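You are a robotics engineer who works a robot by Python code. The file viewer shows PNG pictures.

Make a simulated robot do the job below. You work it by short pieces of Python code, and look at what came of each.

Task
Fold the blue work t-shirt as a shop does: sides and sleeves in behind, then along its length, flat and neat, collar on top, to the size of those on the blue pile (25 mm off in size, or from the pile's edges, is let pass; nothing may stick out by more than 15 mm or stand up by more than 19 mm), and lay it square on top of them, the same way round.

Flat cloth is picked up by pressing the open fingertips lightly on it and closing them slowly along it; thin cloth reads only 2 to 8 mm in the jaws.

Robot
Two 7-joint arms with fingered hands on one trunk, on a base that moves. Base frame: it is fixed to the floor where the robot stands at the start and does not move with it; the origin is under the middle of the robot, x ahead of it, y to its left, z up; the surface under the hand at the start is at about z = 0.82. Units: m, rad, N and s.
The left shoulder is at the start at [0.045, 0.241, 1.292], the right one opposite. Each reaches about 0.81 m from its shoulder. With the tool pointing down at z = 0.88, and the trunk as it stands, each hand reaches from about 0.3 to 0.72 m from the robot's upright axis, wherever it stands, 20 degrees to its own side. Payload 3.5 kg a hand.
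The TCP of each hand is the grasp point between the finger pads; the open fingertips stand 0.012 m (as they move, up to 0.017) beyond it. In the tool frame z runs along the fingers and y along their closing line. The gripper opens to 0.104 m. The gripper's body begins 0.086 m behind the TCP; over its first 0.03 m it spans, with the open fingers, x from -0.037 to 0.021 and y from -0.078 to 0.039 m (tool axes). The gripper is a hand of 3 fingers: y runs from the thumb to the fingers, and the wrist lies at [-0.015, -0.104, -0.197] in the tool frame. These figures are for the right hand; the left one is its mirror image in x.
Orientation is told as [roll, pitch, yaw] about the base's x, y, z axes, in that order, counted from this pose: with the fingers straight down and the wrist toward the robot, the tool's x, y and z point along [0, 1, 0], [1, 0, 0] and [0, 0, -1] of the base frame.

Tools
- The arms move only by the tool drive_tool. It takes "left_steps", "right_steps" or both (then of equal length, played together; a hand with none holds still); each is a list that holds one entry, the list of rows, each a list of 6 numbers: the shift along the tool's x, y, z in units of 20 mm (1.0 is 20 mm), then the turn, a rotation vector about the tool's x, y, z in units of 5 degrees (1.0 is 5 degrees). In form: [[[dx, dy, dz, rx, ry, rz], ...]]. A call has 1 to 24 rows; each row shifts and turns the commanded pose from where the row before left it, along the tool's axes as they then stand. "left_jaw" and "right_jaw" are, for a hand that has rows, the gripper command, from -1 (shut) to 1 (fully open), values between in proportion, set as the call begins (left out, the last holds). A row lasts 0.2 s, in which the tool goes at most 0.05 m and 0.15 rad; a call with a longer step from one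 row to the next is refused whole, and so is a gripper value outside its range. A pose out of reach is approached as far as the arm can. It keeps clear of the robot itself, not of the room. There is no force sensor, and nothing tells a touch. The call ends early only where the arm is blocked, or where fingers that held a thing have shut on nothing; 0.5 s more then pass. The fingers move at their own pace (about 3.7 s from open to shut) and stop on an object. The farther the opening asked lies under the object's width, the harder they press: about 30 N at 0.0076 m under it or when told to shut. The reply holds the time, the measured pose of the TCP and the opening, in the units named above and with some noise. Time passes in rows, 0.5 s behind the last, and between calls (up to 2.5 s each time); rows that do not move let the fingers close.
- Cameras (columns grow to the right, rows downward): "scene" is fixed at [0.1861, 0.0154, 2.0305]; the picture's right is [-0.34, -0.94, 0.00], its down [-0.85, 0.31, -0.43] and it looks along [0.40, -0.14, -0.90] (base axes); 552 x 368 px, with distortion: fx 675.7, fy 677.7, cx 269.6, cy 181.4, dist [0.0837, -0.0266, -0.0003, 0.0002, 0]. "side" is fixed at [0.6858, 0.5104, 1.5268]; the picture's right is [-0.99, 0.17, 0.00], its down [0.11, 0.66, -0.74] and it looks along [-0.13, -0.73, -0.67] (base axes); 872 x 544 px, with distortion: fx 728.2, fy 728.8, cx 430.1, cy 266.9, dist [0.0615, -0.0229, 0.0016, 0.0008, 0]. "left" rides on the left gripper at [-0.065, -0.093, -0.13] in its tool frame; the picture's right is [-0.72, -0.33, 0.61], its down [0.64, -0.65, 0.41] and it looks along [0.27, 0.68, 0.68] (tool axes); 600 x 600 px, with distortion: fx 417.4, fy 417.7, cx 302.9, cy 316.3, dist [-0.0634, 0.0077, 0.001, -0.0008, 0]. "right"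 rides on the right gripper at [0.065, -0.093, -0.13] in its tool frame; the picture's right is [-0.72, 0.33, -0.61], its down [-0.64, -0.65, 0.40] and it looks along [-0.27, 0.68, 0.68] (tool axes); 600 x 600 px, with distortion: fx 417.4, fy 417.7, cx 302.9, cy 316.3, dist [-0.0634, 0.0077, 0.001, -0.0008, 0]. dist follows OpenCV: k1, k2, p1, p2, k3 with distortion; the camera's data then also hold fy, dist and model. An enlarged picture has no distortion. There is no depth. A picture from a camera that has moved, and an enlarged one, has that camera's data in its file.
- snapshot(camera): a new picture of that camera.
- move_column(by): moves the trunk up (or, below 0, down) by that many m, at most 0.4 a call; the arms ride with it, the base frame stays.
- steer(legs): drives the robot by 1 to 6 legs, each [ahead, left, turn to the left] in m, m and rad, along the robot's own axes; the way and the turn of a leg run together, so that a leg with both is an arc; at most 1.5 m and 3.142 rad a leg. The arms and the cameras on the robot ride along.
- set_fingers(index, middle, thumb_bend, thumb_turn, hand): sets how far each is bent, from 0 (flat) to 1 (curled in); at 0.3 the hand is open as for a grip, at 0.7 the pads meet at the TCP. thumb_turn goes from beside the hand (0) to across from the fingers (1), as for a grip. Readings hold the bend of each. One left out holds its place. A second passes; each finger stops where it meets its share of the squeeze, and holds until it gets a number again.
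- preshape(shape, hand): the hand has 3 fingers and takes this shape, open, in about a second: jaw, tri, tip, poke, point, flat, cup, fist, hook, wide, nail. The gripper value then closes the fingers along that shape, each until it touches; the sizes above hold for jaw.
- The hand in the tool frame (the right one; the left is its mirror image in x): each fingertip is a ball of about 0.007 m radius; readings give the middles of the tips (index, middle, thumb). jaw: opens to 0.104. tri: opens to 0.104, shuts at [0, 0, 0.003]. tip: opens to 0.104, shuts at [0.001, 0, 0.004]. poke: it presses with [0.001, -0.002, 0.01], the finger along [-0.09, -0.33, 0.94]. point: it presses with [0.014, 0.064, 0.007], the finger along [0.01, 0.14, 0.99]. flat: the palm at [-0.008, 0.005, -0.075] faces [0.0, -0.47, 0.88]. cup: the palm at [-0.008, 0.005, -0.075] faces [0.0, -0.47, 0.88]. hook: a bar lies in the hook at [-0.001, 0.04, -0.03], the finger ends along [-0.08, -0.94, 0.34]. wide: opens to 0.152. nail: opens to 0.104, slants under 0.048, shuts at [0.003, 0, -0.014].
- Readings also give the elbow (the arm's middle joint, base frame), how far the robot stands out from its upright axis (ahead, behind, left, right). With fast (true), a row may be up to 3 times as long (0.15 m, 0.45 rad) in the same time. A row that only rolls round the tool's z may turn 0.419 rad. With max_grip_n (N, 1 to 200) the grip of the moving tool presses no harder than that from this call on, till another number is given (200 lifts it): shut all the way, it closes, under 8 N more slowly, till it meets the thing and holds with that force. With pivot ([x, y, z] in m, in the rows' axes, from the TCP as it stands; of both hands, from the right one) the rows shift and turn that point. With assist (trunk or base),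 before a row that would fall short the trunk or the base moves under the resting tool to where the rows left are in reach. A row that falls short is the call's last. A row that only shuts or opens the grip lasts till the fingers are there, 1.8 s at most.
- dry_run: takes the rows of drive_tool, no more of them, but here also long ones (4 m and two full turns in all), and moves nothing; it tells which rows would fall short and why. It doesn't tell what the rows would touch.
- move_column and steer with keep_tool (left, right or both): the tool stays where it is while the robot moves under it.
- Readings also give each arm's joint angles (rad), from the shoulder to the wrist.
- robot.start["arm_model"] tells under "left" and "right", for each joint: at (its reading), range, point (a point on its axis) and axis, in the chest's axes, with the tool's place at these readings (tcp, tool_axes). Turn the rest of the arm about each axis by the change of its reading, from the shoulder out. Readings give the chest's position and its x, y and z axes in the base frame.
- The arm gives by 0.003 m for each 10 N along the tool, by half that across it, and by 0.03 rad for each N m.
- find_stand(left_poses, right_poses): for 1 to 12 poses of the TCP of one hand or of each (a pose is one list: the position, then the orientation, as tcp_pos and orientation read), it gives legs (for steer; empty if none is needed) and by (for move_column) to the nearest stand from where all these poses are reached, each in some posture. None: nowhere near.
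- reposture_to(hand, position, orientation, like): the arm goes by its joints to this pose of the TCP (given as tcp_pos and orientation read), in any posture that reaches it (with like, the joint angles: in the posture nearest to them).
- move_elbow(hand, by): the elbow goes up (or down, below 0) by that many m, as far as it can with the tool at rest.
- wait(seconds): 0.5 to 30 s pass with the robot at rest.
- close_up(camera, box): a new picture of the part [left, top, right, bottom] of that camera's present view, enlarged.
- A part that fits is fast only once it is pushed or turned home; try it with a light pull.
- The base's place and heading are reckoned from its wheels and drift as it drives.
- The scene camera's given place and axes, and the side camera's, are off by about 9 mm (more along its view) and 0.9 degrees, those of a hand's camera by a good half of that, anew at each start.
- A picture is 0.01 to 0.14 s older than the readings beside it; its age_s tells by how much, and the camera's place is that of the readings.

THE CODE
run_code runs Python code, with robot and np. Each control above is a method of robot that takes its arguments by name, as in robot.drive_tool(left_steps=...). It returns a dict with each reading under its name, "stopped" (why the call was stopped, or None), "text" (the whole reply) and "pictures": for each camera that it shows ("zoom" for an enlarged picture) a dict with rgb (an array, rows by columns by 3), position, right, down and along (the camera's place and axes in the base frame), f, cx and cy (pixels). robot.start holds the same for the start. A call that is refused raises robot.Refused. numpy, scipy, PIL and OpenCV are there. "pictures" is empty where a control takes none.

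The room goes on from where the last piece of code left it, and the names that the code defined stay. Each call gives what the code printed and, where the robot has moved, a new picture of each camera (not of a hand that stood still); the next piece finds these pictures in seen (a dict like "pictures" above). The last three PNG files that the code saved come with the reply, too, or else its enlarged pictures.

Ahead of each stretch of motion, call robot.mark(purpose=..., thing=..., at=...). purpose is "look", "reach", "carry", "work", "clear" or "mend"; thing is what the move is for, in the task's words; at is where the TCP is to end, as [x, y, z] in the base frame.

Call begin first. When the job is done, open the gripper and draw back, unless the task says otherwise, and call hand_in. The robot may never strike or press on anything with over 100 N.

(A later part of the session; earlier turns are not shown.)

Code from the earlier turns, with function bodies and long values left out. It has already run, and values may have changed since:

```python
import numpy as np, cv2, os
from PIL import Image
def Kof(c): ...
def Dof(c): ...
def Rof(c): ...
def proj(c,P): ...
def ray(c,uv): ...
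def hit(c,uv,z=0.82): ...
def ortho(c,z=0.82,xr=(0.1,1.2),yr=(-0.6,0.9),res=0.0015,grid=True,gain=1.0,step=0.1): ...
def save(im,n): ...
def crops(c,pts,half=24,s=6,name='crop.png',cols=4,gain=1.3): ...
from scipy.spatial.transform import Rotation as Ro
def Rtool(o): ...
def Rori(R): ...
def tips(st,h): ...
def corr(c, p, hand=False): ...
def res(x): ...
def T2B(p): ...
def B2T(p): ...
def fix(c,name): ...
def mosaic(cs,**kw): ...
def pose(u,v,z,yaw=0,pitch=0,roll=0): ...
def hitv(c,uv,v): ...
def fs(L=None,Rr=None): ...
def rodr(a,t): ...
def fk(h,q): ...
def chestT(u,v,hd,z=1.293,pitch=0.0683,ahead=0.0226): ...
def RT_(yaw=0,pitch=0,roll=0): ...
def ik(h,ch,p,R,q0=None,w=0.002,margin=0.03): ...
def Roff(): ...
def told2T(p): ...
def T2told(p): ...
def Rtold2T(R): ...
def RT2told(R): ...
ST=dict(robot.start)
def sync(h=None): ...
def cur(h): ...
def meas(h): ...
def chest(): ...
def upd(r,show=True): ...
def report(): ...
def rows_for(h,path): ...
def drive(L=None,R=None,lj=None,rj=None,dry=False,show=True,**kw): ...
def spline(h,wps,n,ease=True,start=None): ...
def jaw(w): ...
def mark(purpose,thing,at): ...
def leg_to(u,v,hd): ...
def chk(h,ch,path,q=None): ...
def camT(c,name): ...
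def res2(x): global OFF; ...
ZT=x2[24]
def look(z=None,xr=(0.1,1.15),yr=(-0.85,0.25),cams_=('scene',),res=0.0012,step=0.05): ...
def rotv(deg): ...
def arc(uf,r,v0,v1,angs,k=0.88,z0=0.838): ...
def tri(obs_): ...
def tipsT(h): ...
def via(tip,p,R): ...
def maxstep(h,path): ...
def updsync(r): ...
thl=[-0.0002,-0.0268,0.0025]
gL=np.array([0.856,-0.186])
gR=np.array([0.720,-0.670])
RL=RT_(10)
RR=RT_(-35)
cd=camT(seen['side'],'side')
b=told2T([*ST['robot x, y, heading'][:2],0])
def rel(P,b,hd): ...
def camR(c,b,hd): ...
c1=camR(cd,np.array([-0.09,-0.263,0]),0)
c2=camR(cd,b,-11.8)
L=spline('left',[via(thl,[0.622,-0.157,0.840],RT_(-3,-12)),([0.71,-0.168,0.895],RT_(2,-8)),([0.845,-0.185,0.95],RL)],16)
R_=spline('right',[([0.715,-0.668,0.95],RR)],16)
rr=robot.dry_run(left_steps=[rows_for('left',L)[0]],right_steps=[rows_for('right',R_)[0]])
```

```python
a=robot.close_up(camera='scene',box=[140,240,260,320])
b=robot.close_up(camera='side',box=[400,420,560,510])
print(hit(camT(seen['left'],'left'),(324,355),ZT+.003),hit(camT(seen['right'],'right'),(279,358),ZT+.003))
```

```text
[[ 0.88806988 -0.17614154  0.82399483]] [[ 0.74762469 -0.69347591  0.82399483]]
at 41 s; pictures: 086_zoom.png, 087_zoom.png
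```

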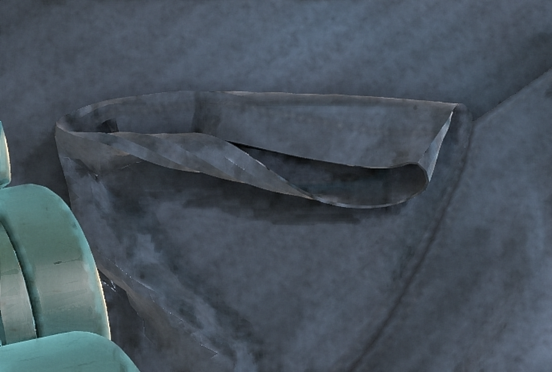

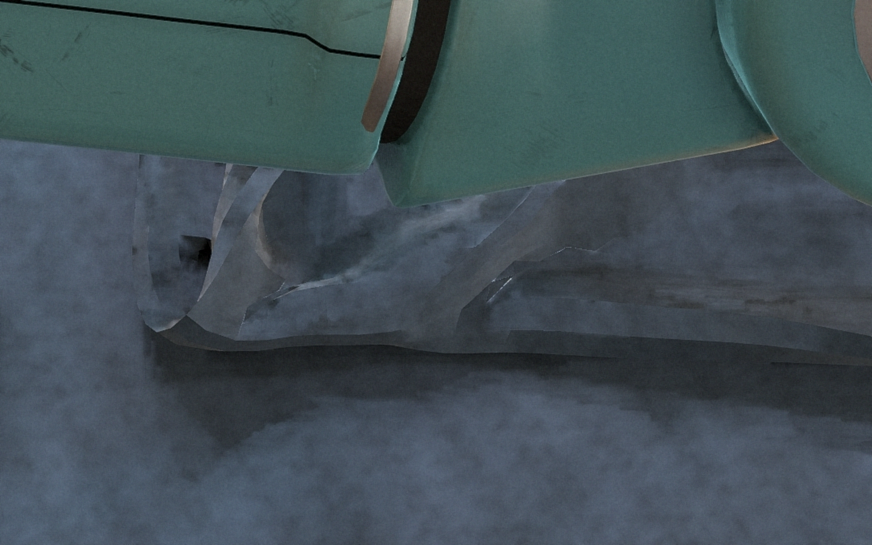

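```python
Zc=camT(a['pictures']['zoom'],'scene')
for n,uv in {'inner corner':(428,183),'edge mid':(360,208),'edge 2':(300,195),'pit':(466,106),'outer':(58,125),'ridge mid':(300,96)}.items(): print(n,np.round(hit(Zc,uv,0.838)[0],3))
thl=[0.0006,-0.0234,0.0025]; Rs=RT_(-38,-8)
L1=spline('left',[([0.62,-0.21,0.89],RT_(-20,-3)),via(thl,[0.468,-0.222,0.868],Rs),via(thl,[0.462,-0.218,0.839],Rs)],14)
L2=spline('left',[via(thl,[0.50,-0.255,0.838],Rs),via(thl,[0.545,-0.298,0.838],Rs),via(thl,[0.60,-0.30,0.875],RT_(-25,-5))],10,start=L1[-1])
print(maxstep('left',L1+L2))
rr=robot.dry_run(left_steps=[rows_for('left',L1+L2)[0]]); print(rr['text'][:600])
chk('left',chest(),[L1[-1]],ST['left_joint angles'])
```

```text
inner corner [ 0.472 -0.249  0.838]
edge mid [ 0.482 -0.222  0.838]
edge 2 [ 0.501 -0.208  0.838]
pit [ 0.486 -0.28   0.838]
outer [ 0.586 -0.154  0.838]
ridge mid [ 0.533 -0.233  0.838]
(np.float64(0.0436), np.float64(0.089))
left hand would fall short: row 11, 12 (row 11: joint 4 at its end (1 is at the shoulder); short by 0.019 m and 0.052 rad; another posture of the arm reaches the last pose; with assist the robot looks for a place from which the rows are in reach)
left fingertips at the last pose, as now bent (base frame): [[0.715, -0.067, 0.877], [0.716, -0.05, 0.877], [0.668, -0.058, 0.874]]
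left [ 0.48  -0.233  0.845] [  0.  -8. -38.] err 6.8 q [ 0.13  0.72 -0.81  2.48  0.03 -1.25  0.66] elbow [0.31 0.12 0.96] wrist [ 0.39 -0.14  1.02]
at 41 s; pictures: scene, side
```

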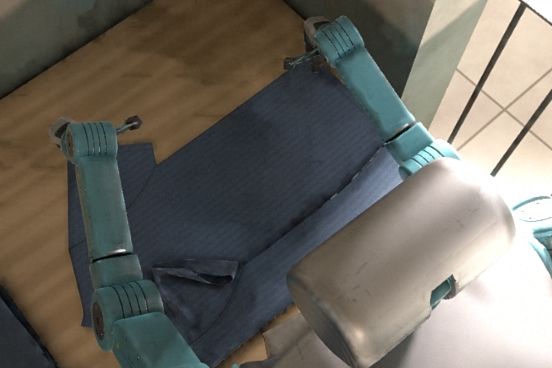

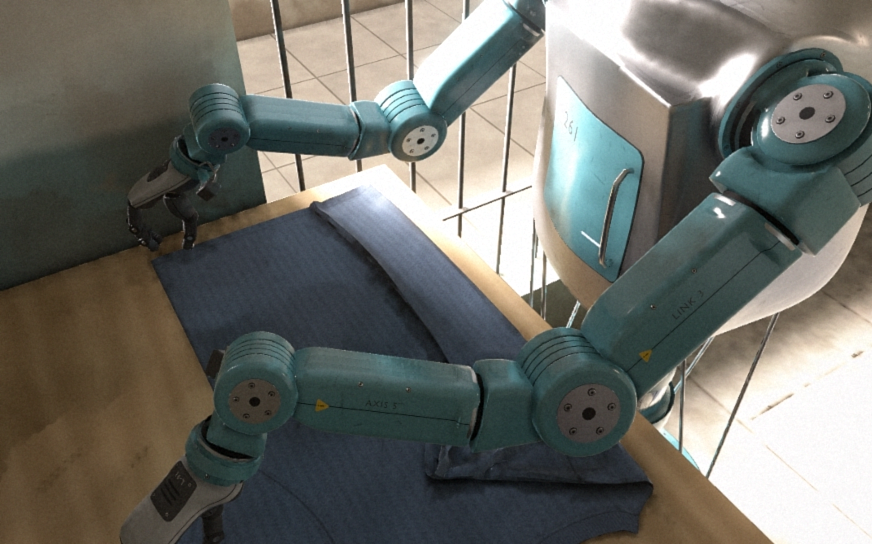

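```python
mark('mend','turned-back corner of the near sleeve of the blue work t-shirt',[0.48,-0.233,0.845])
r=robot.move_column(by=0.04); updsync(r)
L1=spline('left',[([0.62,-0.21,0.895],RT_(-20,-3)),via(thl,[0.470,-0.224,0.866],Rs),via(thl,[0.461,-0.220,0.839],Rs)],14)
L2=spline('left',[via(thl,[0.50,-0.256,0.838],Rs),via(thl,[0.545,-0.298,0.838],Rs),via(thl,[0.60,-0.30,0.875],RT_(-25,-5))],10,start=L1[-1])
rr=robot.dry_run(left_steps=[rows_for('left',L1+L2)[0]]); print(rr['text'][:300],maxstep('left',L1+L2))
if rr['text'].startswith('every'):
    r=drive(L1)
```

```text
t 42.3 stopped None
left T [ 0.8447 -0.1844  0.8997] rpy [ 0.   0.1 10. ] meas-cmd mm [0. 0. 0.] w 0.03 elbow [ 0.478 -0.095  1.056] bend [0.57, 0.57, 0.58, 1.0]
    tips [[-0.0067, 0.0226, 0.0036], [0.0112, 0.0221, 0.0041], [0.0006, -0.0234, 0.0025]] q [0.922, 0.049, -0.201, 1.016, -0.143, -1.262, 0.546]
right T [ 0.7152 -0.6682  0.899 ] rpy [  0.2  -0.1 -35.1] meas-cmd mm [0. 0. 0.] w 0.0333 elbow [ 0.352 -0.576  1.03 ] bend [0.57, 0.57, 0.57, 1.0]
    tips [[0.0064, 0.0233, 0.0039], [-0.0105, 0.0238, 0.0041], [0.0005, -0.024, 0.0033]] q [0.805, 0.031, -0.068, 1.211, -0.202, -1.325, 0.443]
base [ 0.134 -0.277] -11.8 out [0.73, 0.24, 0.3, 0.3] chest [ 0.172 -0.284  1.243] pitch 5.7
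every row is in reach
left fingertips at the last pose, as now bent (base frame): [[0.714, -0.067, 0.877], [0.715, -0.05, 0.877], [0.668, -0.058, 0.874]] (np.float64(0.0417), np.float64(0.089))
t 45.5 stopped None
left T [ 0.4782 -0.2349  0.8444] rpy [ -0.   -8.1 -38. ] meas-cmd mm [-0.4 -0.4 -0.3] w 0.03 elbow [0.238 0.09  0.974] bend [0.57, 0.57, 0.58, 1.0]
    tips [[-0.0067, 0.0226, 0.0036], [0.0112, 0.0221, 0.0041], [0.0006, -0.0234, 0.0025]] q [-0.117, 0.534, -0.607, 2.365, 0.007, -1.119, 0.403]
right T [ 0.7153 -0.6681  0.8999] rpy [  0.2  -0.2 -35.1] meas-cmd mm [0.  0.1 0.9] w 0.0333 elbow [ 0.352 -0.576  1.03 ] bend [0.57, 0.57, 0.57, 1.0]
    tips [[0.0064, 0.0233, 0.0039], [-0.0105, 0.0238, 0.0041], [0.0005, -0.024, 0.0033]] q [0.805, 0.033, -0.07, 1.213, -0.202, -1.325, 0.445]
base [ 0.134 -0.277] -11.8 out [0.7, 0.24, 0.45, 0.3] chest [ 0.172 -0.284  1.243] pitch 5.7
at 46 s; pictures: scene, right, left, side
```

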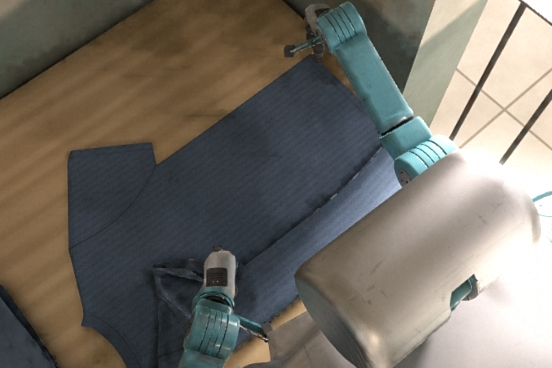

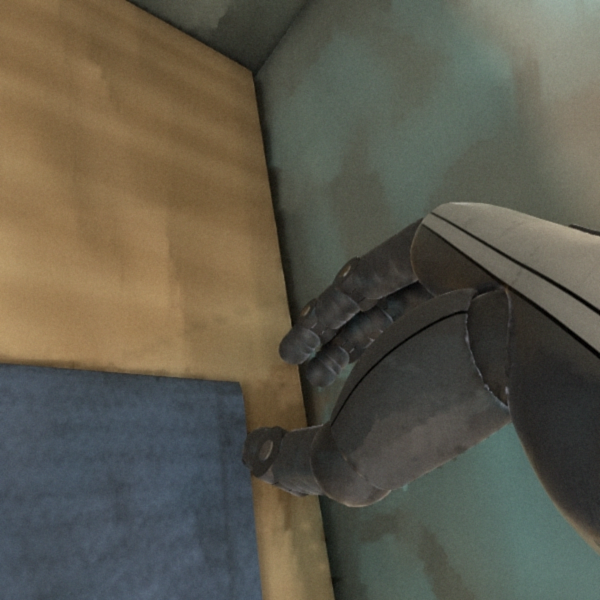

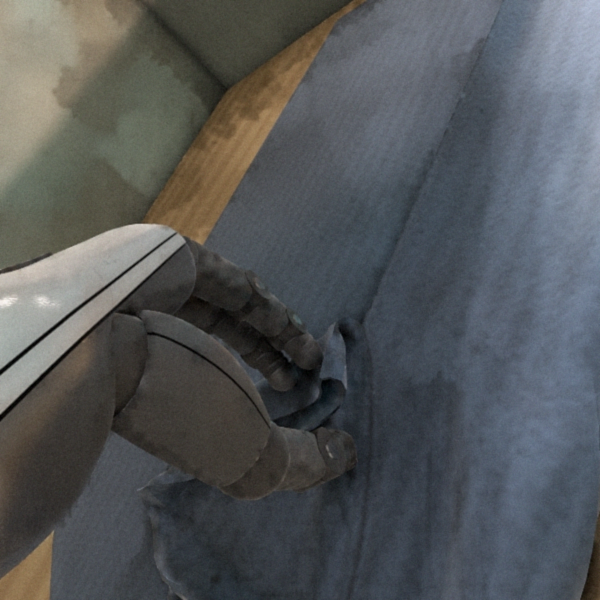

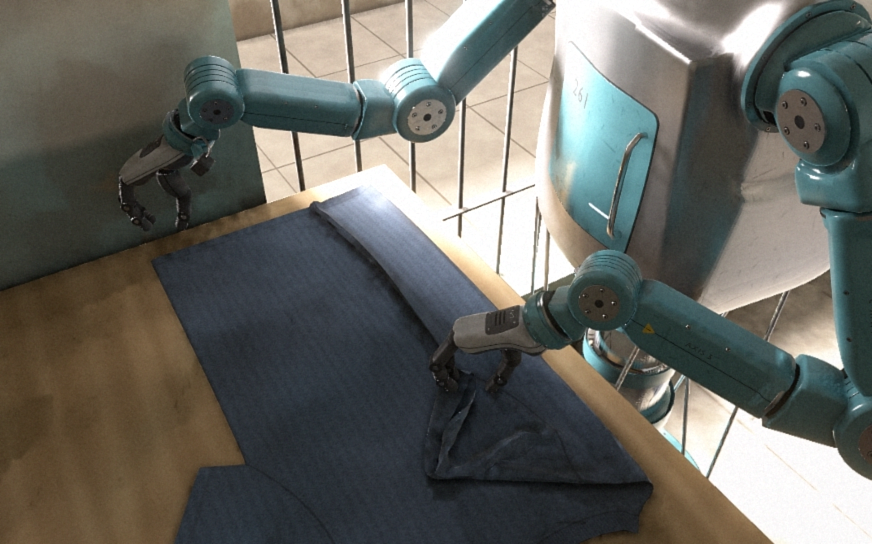

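```python
L2=spline('left',[via(thl,[0.492,-0.252,0.838],RT_(-38,-18)),via(thl,[0.545,-0.298,0.838],RT_(-36,-20)),via(thl,[0.61,-0.29,0.880],RT_(-22,-10))],14)
rr=robot.dry_run(left_steps=[rows_for('left',L2)[0]]); print(rr['text'][:300],maxstep('left',L2))
if rr['text'].startswith('every'):
    mark('mend','turned-back corner of the near sleeve of the blue work t-shirt',L2[-1][0])
    r=drive(L2)
    b=robot.close_up(camera='side',box=[360,330,660,544]); save(b['pictures']['zoom']['rgb'],'z.png')
```

```text
every row is in reach
left fingertips at the last pose, as now bent (base frame): [[0.72, -0.052, 0.887], [0.72, -0.035, 0.887], [0.673, -0.046, 0.879]] (np.float64(0.0205), np.float64(0.068))
t 48.7 stopped None
left T [ 0.6305 -0.2999  0.8869] rpy [  0.2 -10.1 -21.9] meas-cmd mm [-0.3 -0.8  0.4] w 0.03 elbow [ 0.356 -0.023  0.962] bend [0.57, 0.57, 0.58, 1.0]
    tips [[-0.0067, 0.0226, 0.0036], [0.0112, 0.0221, 0.0041], [0.0006, -0.0234, 0.0025]] q [0.384, 0.234, -0.644, 1.974, -0.049, -1.34, 0.552]
right T [ 0.7153 -0.668   0.8996] rpy [  0.2  -0.2 -35.1] meas-cmd mm [0.1 0.2 0.6] w 0.0333 elbow [ 0.352 -0.576  1.03 ] bend [0.57, 0.57, 0.57, 1.0]
    tips [[0.0064, 0.0233, 0.0039], [-0.0105, 0.0238, 0.0041], [0.0005, -0.024, 0.0033]] q [0.805, 0.031, -0.07, 1.215, -0.202, -1.326, 0.445]
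base [ 0.134 -0.277] -11.8 out [0.7, 0.24, 0.36, 0.3] chest [ 0.172 -0.284  1.243] pitch 5.7
at 49 s; pictures: scene, left, side, z.png
```

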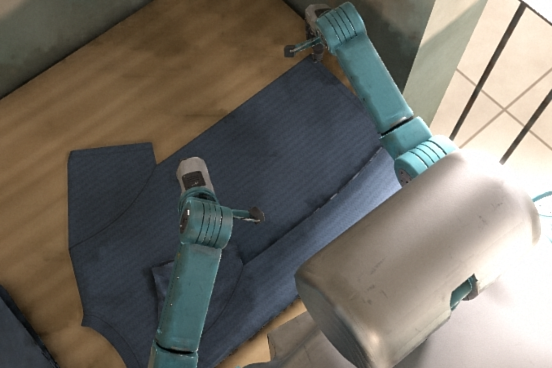

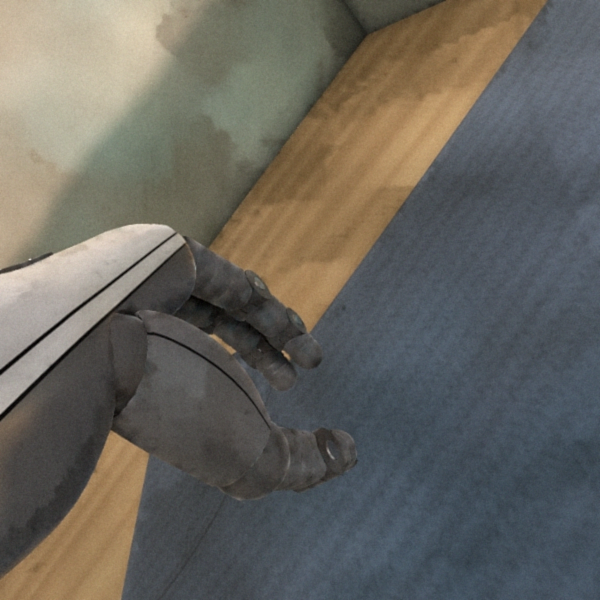

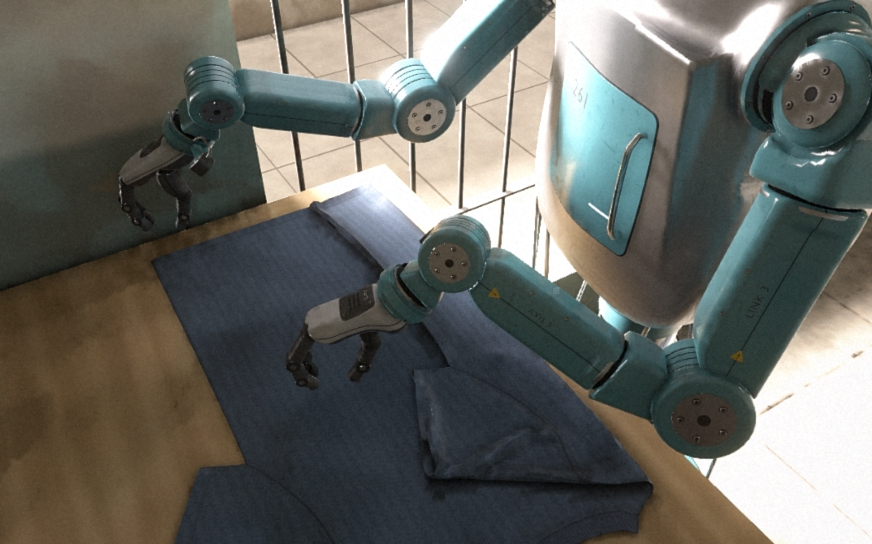

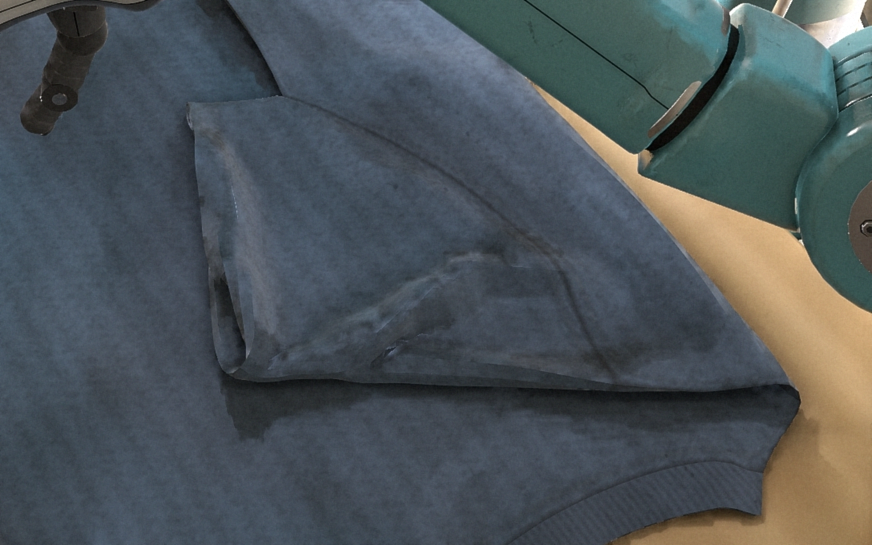

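```python
gL=np.array([0.854,-0.185]); gR=np.array([0.721,-0.669]); RL=RT_(10); RR=RT_(-35)
L=spline('left',[([0.82,-0.198,0.885],RT_(6)),([*gL,0.848],RL),([*gL,0.8315],RL)],14)
R_=spline('right',[([*gR,0.848],RR),([*gR,0.8312],RR)],14)
rr=robot.dry_run(left_steps=[rows_for('left',L)[0]],right_steps=[rows_for('right',R_)[0]]); print(rr['text'][:200],maxstep('left',L))
if rr['text'].startswith('every'):
    mark('reach','far sleeve and far hem corner of the blue work t-shirt',[*gL,0.8315])
    r=drive(L,R_,lj=jaw(0.036))
```

```text
every row is in reach
left fingertips at the last pose, as now bent (base frame): [[0.885, 0.15, 0.828], [0.876, 0.164, 0.828], [0.842, 0.13, 0.829]]
right fingertips at the last pose, as now bent (ba (np.float64(0.0267), np.float64(0.067))
t 51.9 stopped None
left T [ 0.854  -0.1848  0.8337] rpy [-0.1 -0.3  9.8] meas-cmd mm [0.  0.2 2.2] w 0.034 elbow [ 0.491 -0.086  1.07 ] bend [0.56, 0.56, 0.57, 1.0]
    tips [[-0.0052, 0.0254, 0.004], [0.0108, 0.0248, 0.0052], [-0.0005, -0.0258, 0.0029]] q [0.986, 0.108, -0.461, 0.703, 0.007, -0.997, 0.721]
right T [ 0.7206 -0.6695  0.8338] rpy [ -0.3   0.1 -35.1] meas-cmd mm [-0.4 -0.5  2.6] w 0.0333 elbow [ 0.349 -0.605  1.036] bend [0.57, 0.57, 0.57, 1.0]
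    tips [[0.0064, 0.0233, 0.0039], [-0.0105, 0.0238, 0.0041], [0.0005, -0.024, 0.0033]] q [0.829, 0.154, -0.34, 0.981, -0.045, -1.127, 0.661]
base [ 0.134 -0.277] -11.8 out [0.74, 0.24, 0.33, 0.34] chest [ 0.172 -0.284  1.243] pitch 5.7
at 52 s; pictures: scene, right, left, side
```

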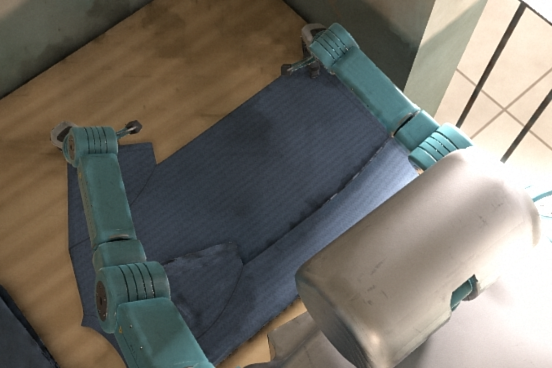

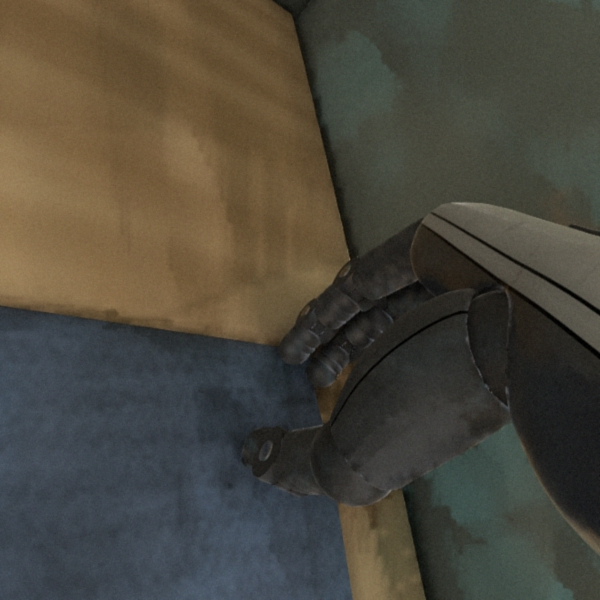

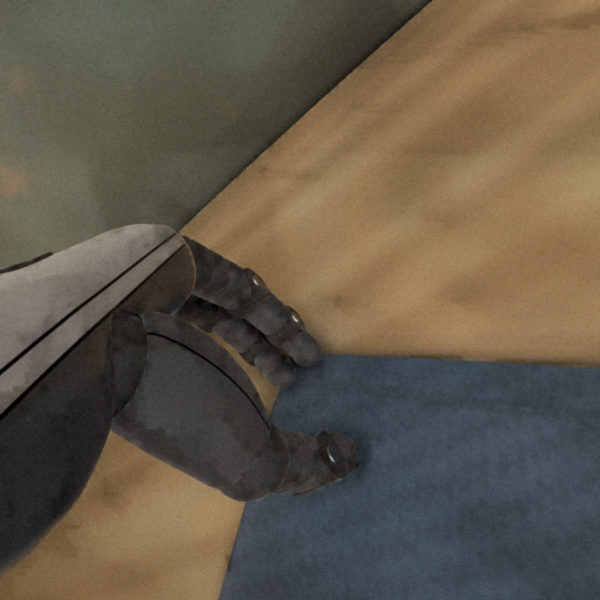

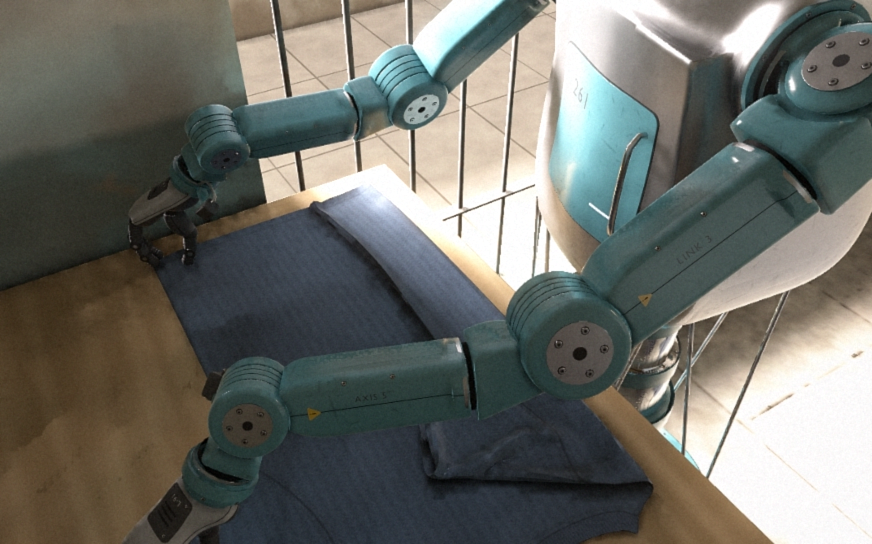

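```python
def pinch_path(h,d,n=6,extra=2,dz=0.0):
    p,R=cur(h); y=R[:,1].copy(); y[2]=0
    path=[(p+y*d*(i+1)/n+np.array([0,0,dz*(i+1)/n]),R) for i in range(n)]
    return path+[path[-1]]*extra
L=pinch_path('left',-0.016); R_=pinch_path('right',-0.015)
mark('reach','far sleeve and far hem corner of the blue work t-shirt',L[-1][0])
r=drive(L,R_,lj=-1,rj=-1)
a=robot.close_up(camera='left',box=[220,300,440,520]); b=robot.close_up(camera='right',box=[180,300,400,520])
Image.fromarray((255*(np.hstack([a['pictures']['zoom']['rgb'],b['pictures']['zoom']['rgb']])/255.)**0.7).astype(np.uint8)).save('z.png')
```

```text
t 53.9 stopped None
left T [ 0.8384 -0.1875  0.8338] rpy [-0.1 -0.3  9.9] meas-cmd mm [0.2 0.2 2.3] w 0.0 elbow [ 0.478 -0.076  1.052] bend [0.7, 0.71, 0.7, 1.0]
    tips [[-0.0065, 0.0025, 0.0035], [0.0106, 0.0021, 0.0036], [0.0013, -0.0087, 0.0036]] q [0.909, 0.133, -0.461, 0.862, -0.005, -1.077, 0.74]
right T [ 0.7082 -0.6601  0.8344] rpy [ -0.3   0.2 -35.1] meas-cmd mm [-0.5  0.3  3.2] w 0.0 elbow [ 0.336 -0.606  1.024] bend [0.7, 0.71, 0.7, 1.0]
    tips [[0.0068, 0.0009, 0.0041], [-0.0119, 0.0001, 0.0043], [0.0002, -0.0099, 0.005]] q [0.773, 0.162, -0.34, 1.089, -0.054, -1.182, 0.672]
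base [ 0.134 -0.277] -11.8 out [0.71, 0.24, 0.34, 0.34] chest [ 0.172 -0.284  1.243] pitch 5.7
at 54 s; pictures: scene, right, left, side, z.png
```

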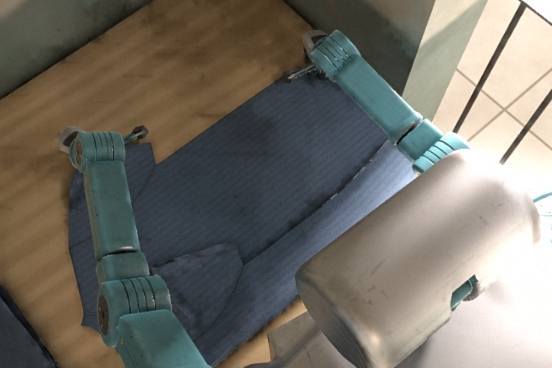

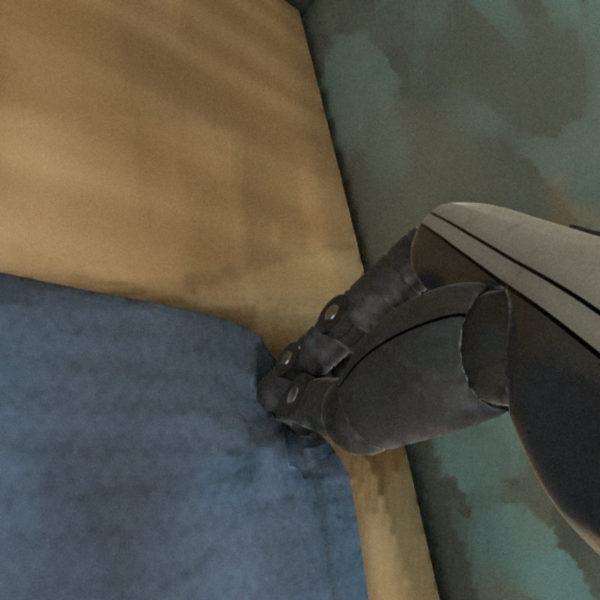

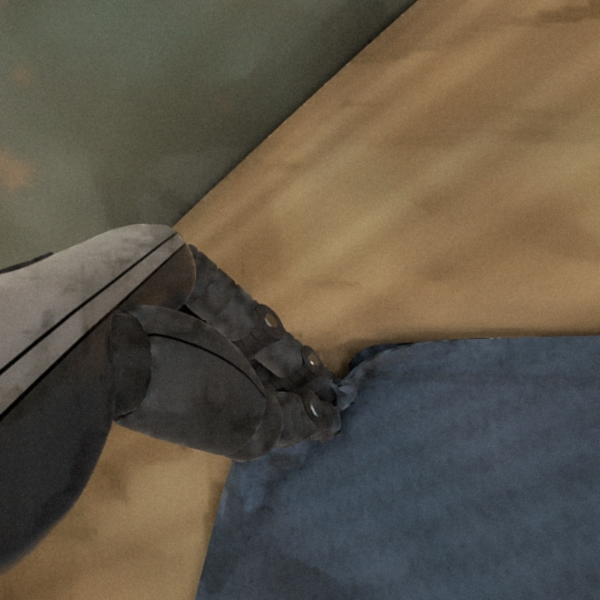

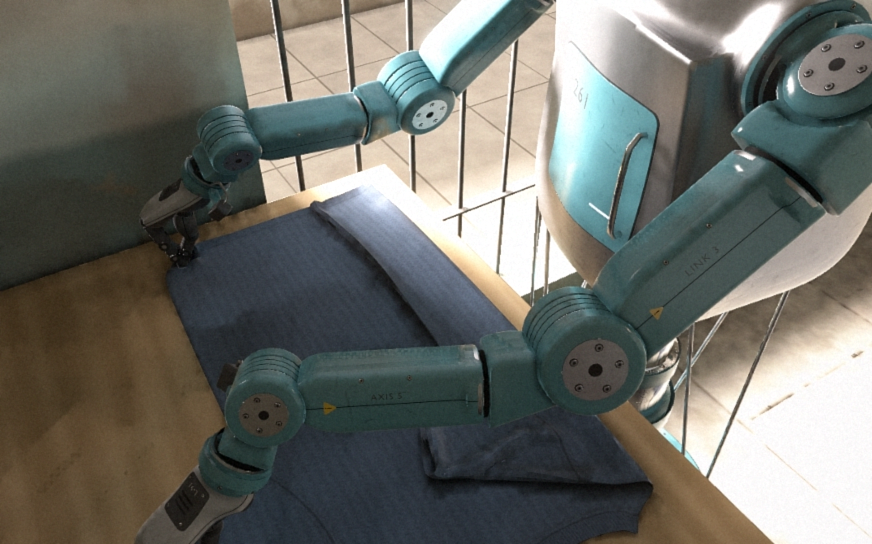

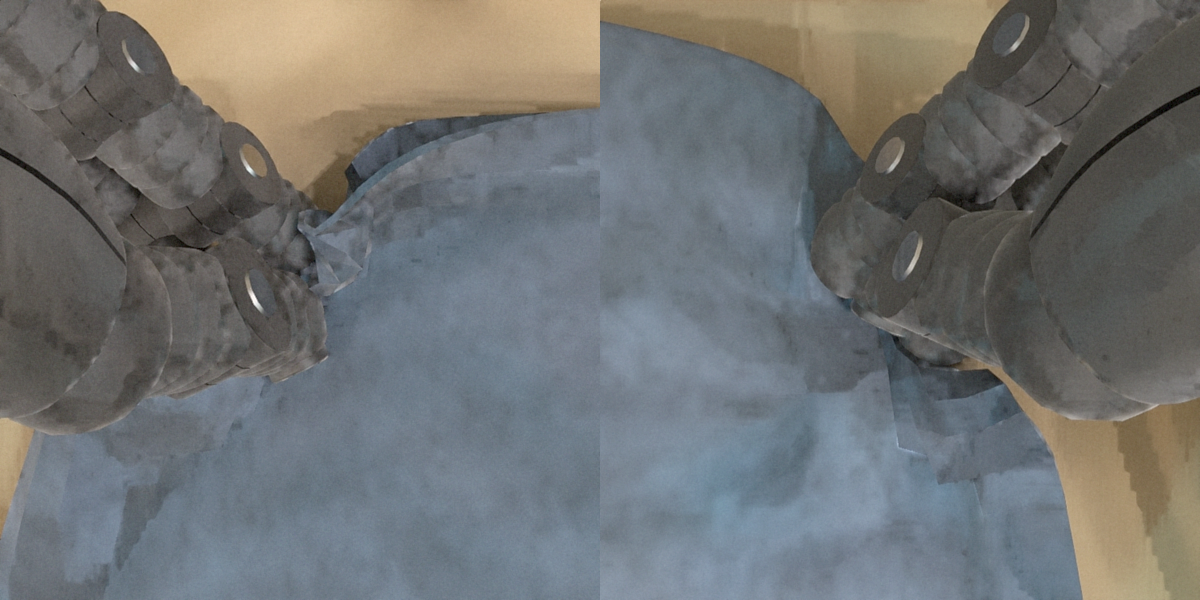

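```python
L=spline('left',[([0.825,-0.1875,0.868],rotv(-4)@RT_(8)),([0.785,-0.187,0.925],rotv(-12)@RT_(3)),([0.735,-0.186,0.962],rotv(-20)@RT_(-3))],11)
R_=spline('right',[([0.700,-0.660,0.853],rotv(-8)@RT_(-33)),([0.668,-0.661,0.872],rotv(-25)@RT_(-25))],11)
rr=robot.dry_run(left_steps=[rows_for('left',L)[0]],right_steps=[rows_for('right',R_)[0]]); print(rr['text'][:200],maxstep('left',L))
if rr['text'].startswith('every'):
    mark('work','fold the far side and sleeve of the blue work t-shirt in',L[-1][0])
    r=drive(L,R_)
```

```text
every row is in reach
left fingertips at the last pose, as now bent (base frame): [[0.757, 0.092, 0.959], [0.75, 0.109, 0.959], [0.744, 0.097, 0.956]]
right fingertips at the last pose, as now bent (b (np.float64(0.0215), np.float64(0.052))
t 57.1 stopped None
left T [ 0.7343 -0.186   0.9621] rpy [  1.4 -19.9  -3.3] meas-cmd mm [-0.7 -0.   0.1] w 0.0 elbow [0.4   0.022 0.993] bend [0.7, 0.71, 0.7, 1.0]
    tips [[-0.0065, 0.0025, 0.0035], [0.0109, 0.0014, 0.004], [0.0013, -0.0087, 0.0036]] q [0.52, 0.407, -0.492, 1.969, -0.08, -1.374, 0.714]
right T [ 0.6675 -0.6608  0.8733] rpy [ 10.8 -22.1 -27.2] meas-cmd mm [-0.5  0.2  1.3] w 0.0 elbow [ 0.216 -0.647  0.974] bend [0.7, 0.71, 0.72, 1.0]
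    tips [[0.0078, 0.0031, 0.0038], [-0.0121, 0.0035, 0.0044], [-0.0014, -0.0039, 0.0017]] q [0.361, 0.382, -0.297, 1.662, -0.03, -0.843, 0.744]
base [ 0.134 -0.277] -11.8 out [0.63, 0.24, 0.42, 0.41] chest [ 0.172 -0.284  1.243] pitch 5.7
at 57 s; pictures: scene, right, left, side
```

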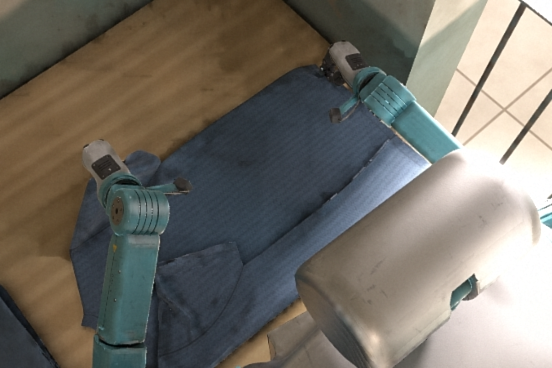

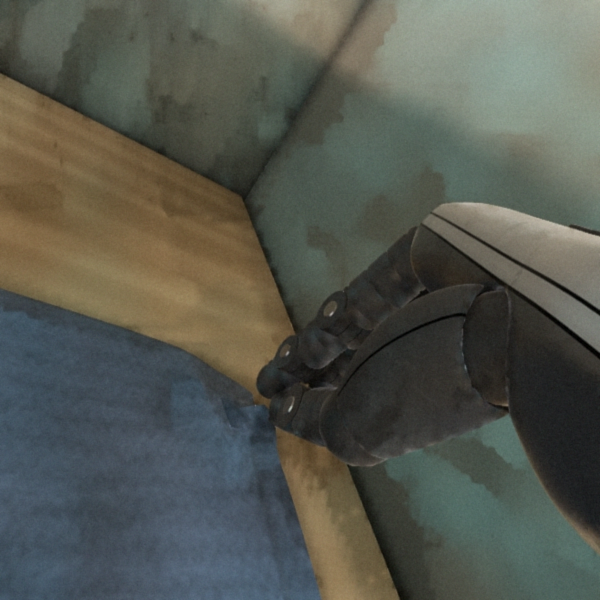

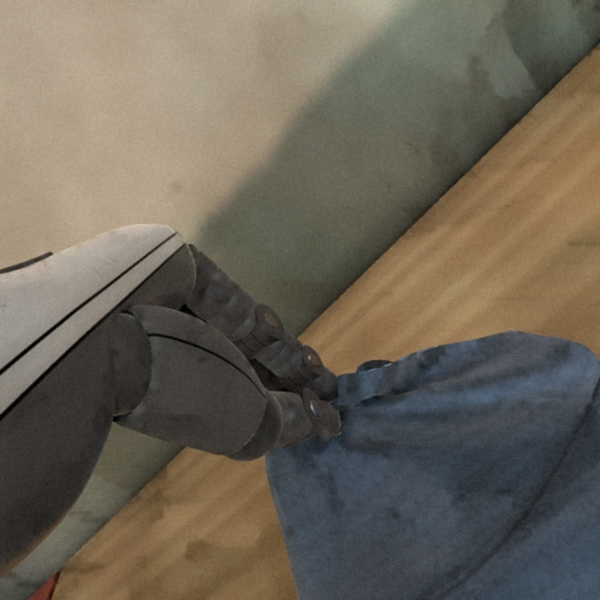

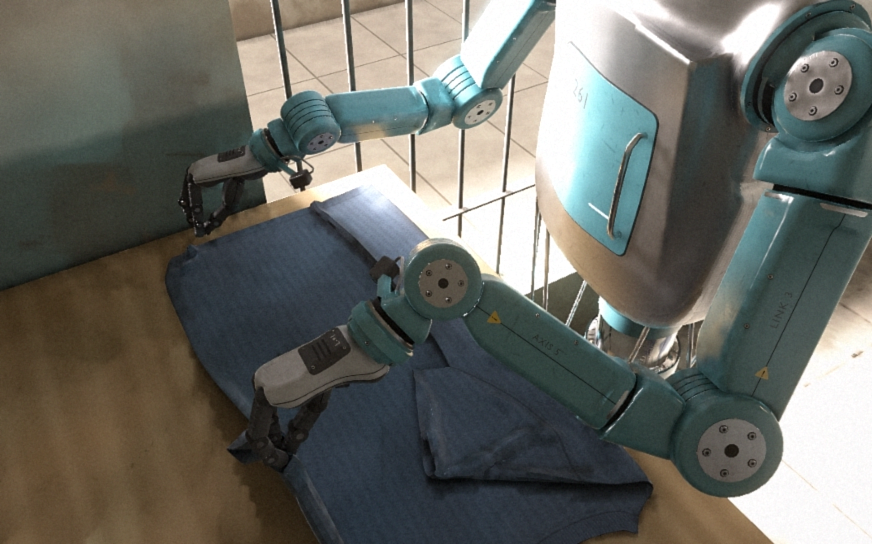

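```python
a=robot.close_up(camera='side',box=[130,190,290,310]); b=robot.close_up(camera='right',box=[100,280,360,540])
save((255*(a['pictures']['zoom']['rgb']/255.)**0.6).astype(np.uint8),'z1.png'); save((255*(b['pictures']['zoom']['rgb']/255.)**0.7).astype(np.uint8),'z2.png')
o1=ortho(camT(seen['right'],'right'),z=0.828,xr=(0.6,0.8),yr=(-0.75,-0.52),res=0.0004,gain=1.6,step=0.02)
o2=ortho(camT(a['pictures']['zoom'],'side'),z=0.828,xr=(0.6,0.8),yr=(-0.75,-0.52),res=0.0004,gain=1.8,step=0.02)
save(np.hstack([o1,o2]),'z3.png')
```

```text
at 57 s; pictures: z1.png, z2.png, z3.png
```

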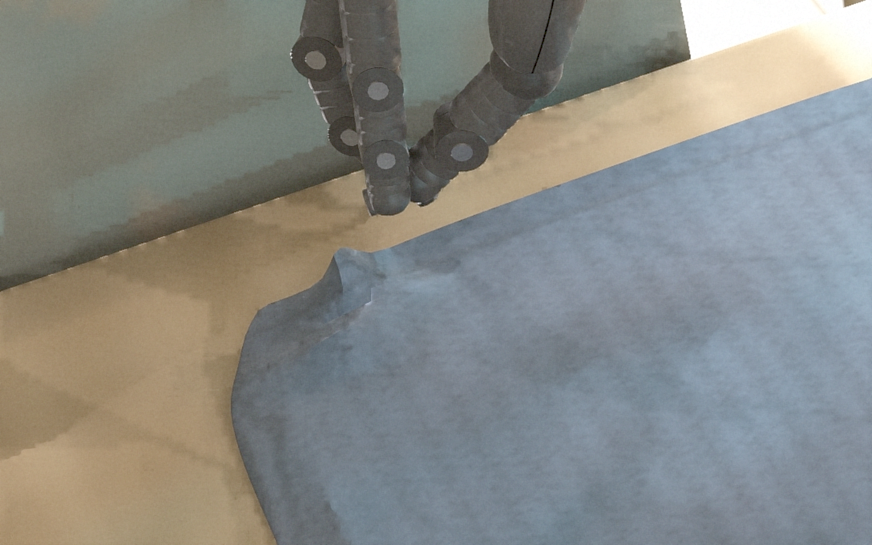

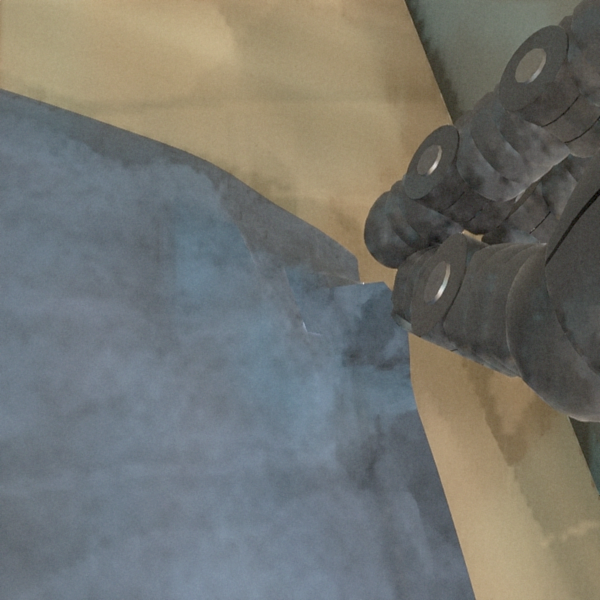

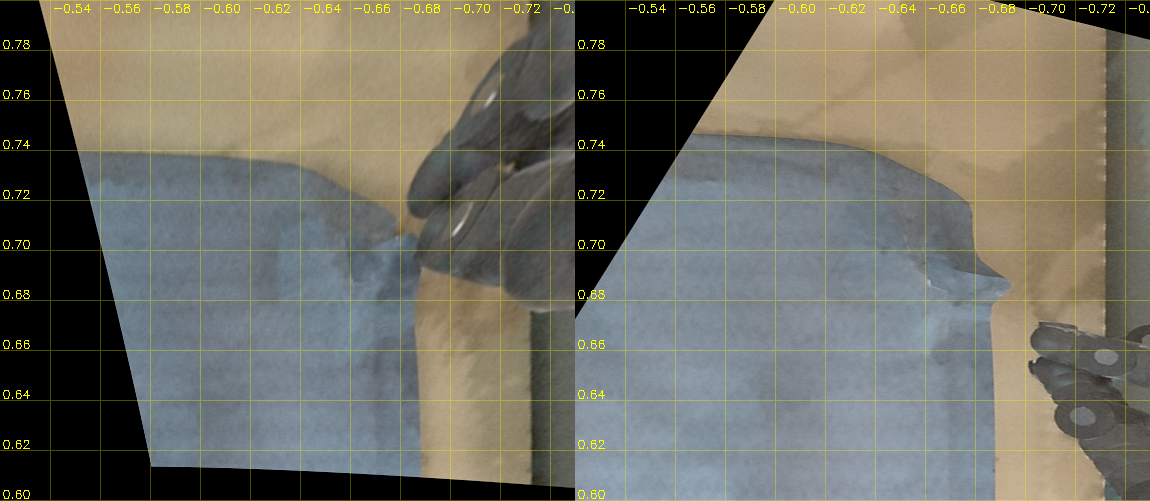

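```python
RR=RT_(-20); gR=np.array([0.7025,-0.638])
R_=spline('right',[([0.695,-0.644,0.862],RT_(-20,-4)),([*gR,0.848],RR)],9)
R_+=spline('right',[([*gR,0.8312],RR)],4,start=R_[-1])
mark('mend','far hem corner of the blue work t-shirt',[*gR,0.8312])
r=drive(None,R_,rj=jaw(0.041))
print(tipsT('right'))
```

```text
t 60.5 stopped None
left T [ 0.7341 -0.1861  0.9621] rpy [  1.3 -19.9  -3.3] meas-cmd mm [-0.9 -0.1  0.1] w 0.0 elbow [0.4   0.022 0.993] bend [0.7, 0.71, 0.7, 1.0]
    tips [[-0.0065, 0.0025, 0.0035], [0.0112, 0.0011, 0.0049], [0.0013, -0.0087, 0.0036]] q [0.52, 0.407, -0.492, 1.967, -0.08, -1.374, 0.714]
right T [ 0.7024 -0.6375  0.8331] rpy [  0.    0.  -19.8] meas-cmd mm [-0.1  0.5  1.9] w 0.0414 elbow [ 0.32  -0.629  1.02 ] bend [0.55, 0.55, 0.54, 1.0]
    tips [[0.0053, 0.0273, 0.0038], [-0.0126, 0.0277, 0.0035], [-0.0006, -0.0289, 0.0029]] q [0.742, 0.264, -0.456, 1.192, 0.18, -1.119, 0.49]
base [ 0.134 -0.277] -11.8 out [0.69, 0.24, 0.42, 0.38] chest [ 0.172 -0.284  1.243] pitch 5.7
[[ 0.7298792  -0.64181815  0.8293    ]
 [ 0.72417862 -0.65879088  0.8296    ]
 [ 0.67501391 -0.62828857  0.8302    ]]
at 61 s; pictures: scene, right, side
```

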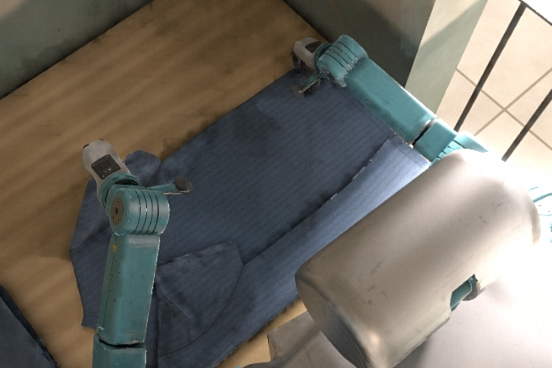

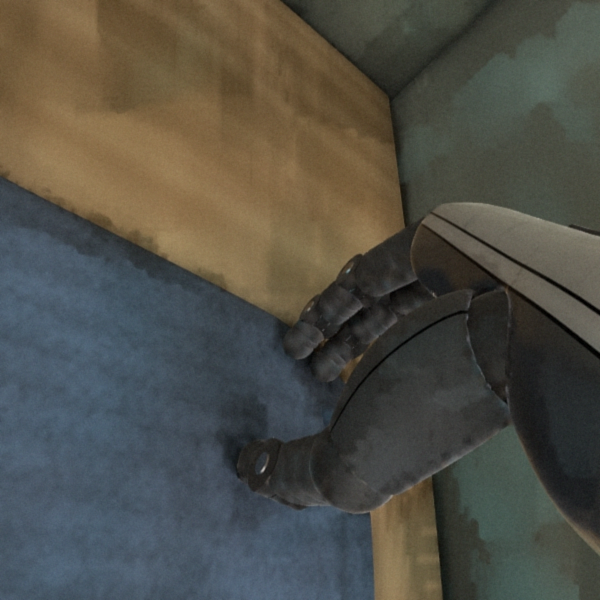

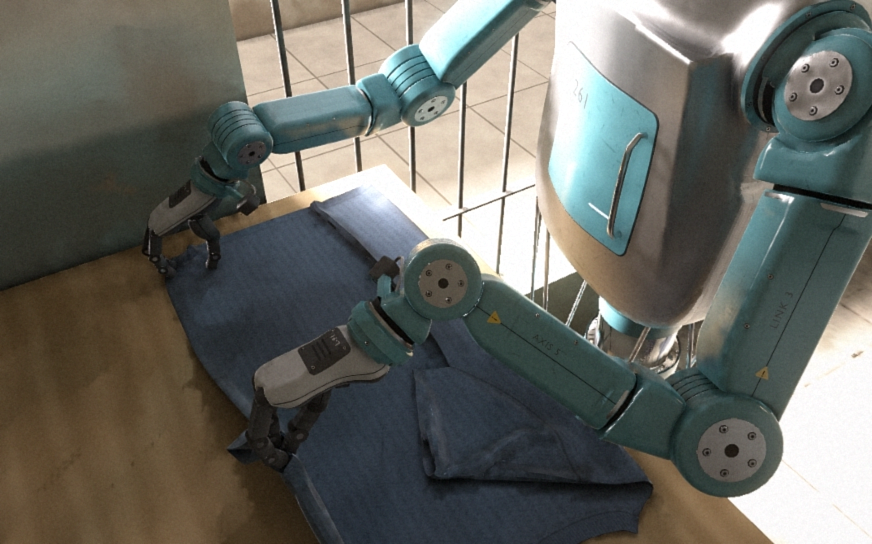

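```python
R_=pinch_path('right',-0.017,n=7,extra=2,dz=-0.0005)
mark('mend','far hem corner of the blue work t-shirt',R_[-1][0])
r=drive(None,R_,rj=-1,show=False); print(ST['right_gripper_width'],ST['right_fingertips'],meas('right')[0])
R_=spline('right',[([0.680,-0.634,0.850],rotv(-8)@RT_(-18)),([0.662,-0.635,0.864],rotv(-20)@RT_(-15))],5)
mark('work','fold the far side and sleeve of the blue work t-shirt in',R_[-1][0])
r=drive(None,R_)
a=robot.close_up(camera='side',box=[130,190,290,310]); save((255*(a['pictures']['zoom']['rgb']/255.)**0.6).astype(np.uint8),'z1.png')
```

```text
0.0 [[0.0055, 0.0046, 0.0058], [-0.0107, 0.003, 0.0046], [0.0001, -0.0129, 0.0039]] [ 0.68644638 -0.63219757  0.834     ]
t 64.7 stopped None
left T [ 0.7346 -0.1858  0.9626] rpy [  1.3 -19.9  -3.3] meas-cmd mm [-0.4  0.2  0.6] w 0.0 elbow [0.4   0.022 0.994] bend [0.7, 0.71, 0.7, 1.0]
    tips [[-0.0065, 0.0025, 0.0035], [0.0112, 0.0011, 0.0049], [0.0013, -0.0087, 0.0036]] q [0.522, 0.407, -0.492, 1.967, -0.079, -1.374, 0.714]
right T [ 0.662  -0.6344  0.8652] rpy [  5.5 -19.2 -15.9] meas-cmd mm [0.  0.6 1.2] w 0.0 elbow [ 0.221 -0.66   0.983] bend [0.7, 0.7, 0.7, 1.0]
    tips [[0.0057, 0.0017, 0.0047], [-0.0097, 0.005, 0.005], [-0.0005, -0.0113, 0.004]] q [0.394, 0.431, -0.384, 1.669, 0.101, -0.867, 0.597]
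base [ 0.134 -0.277] -11.8 out [0.62, 0.24, 0.42, 0.43] chest [ 0.172 -0.284  1.243] pitch 5.7
at 65 s; pictures: scene, right, side, z1.png
```

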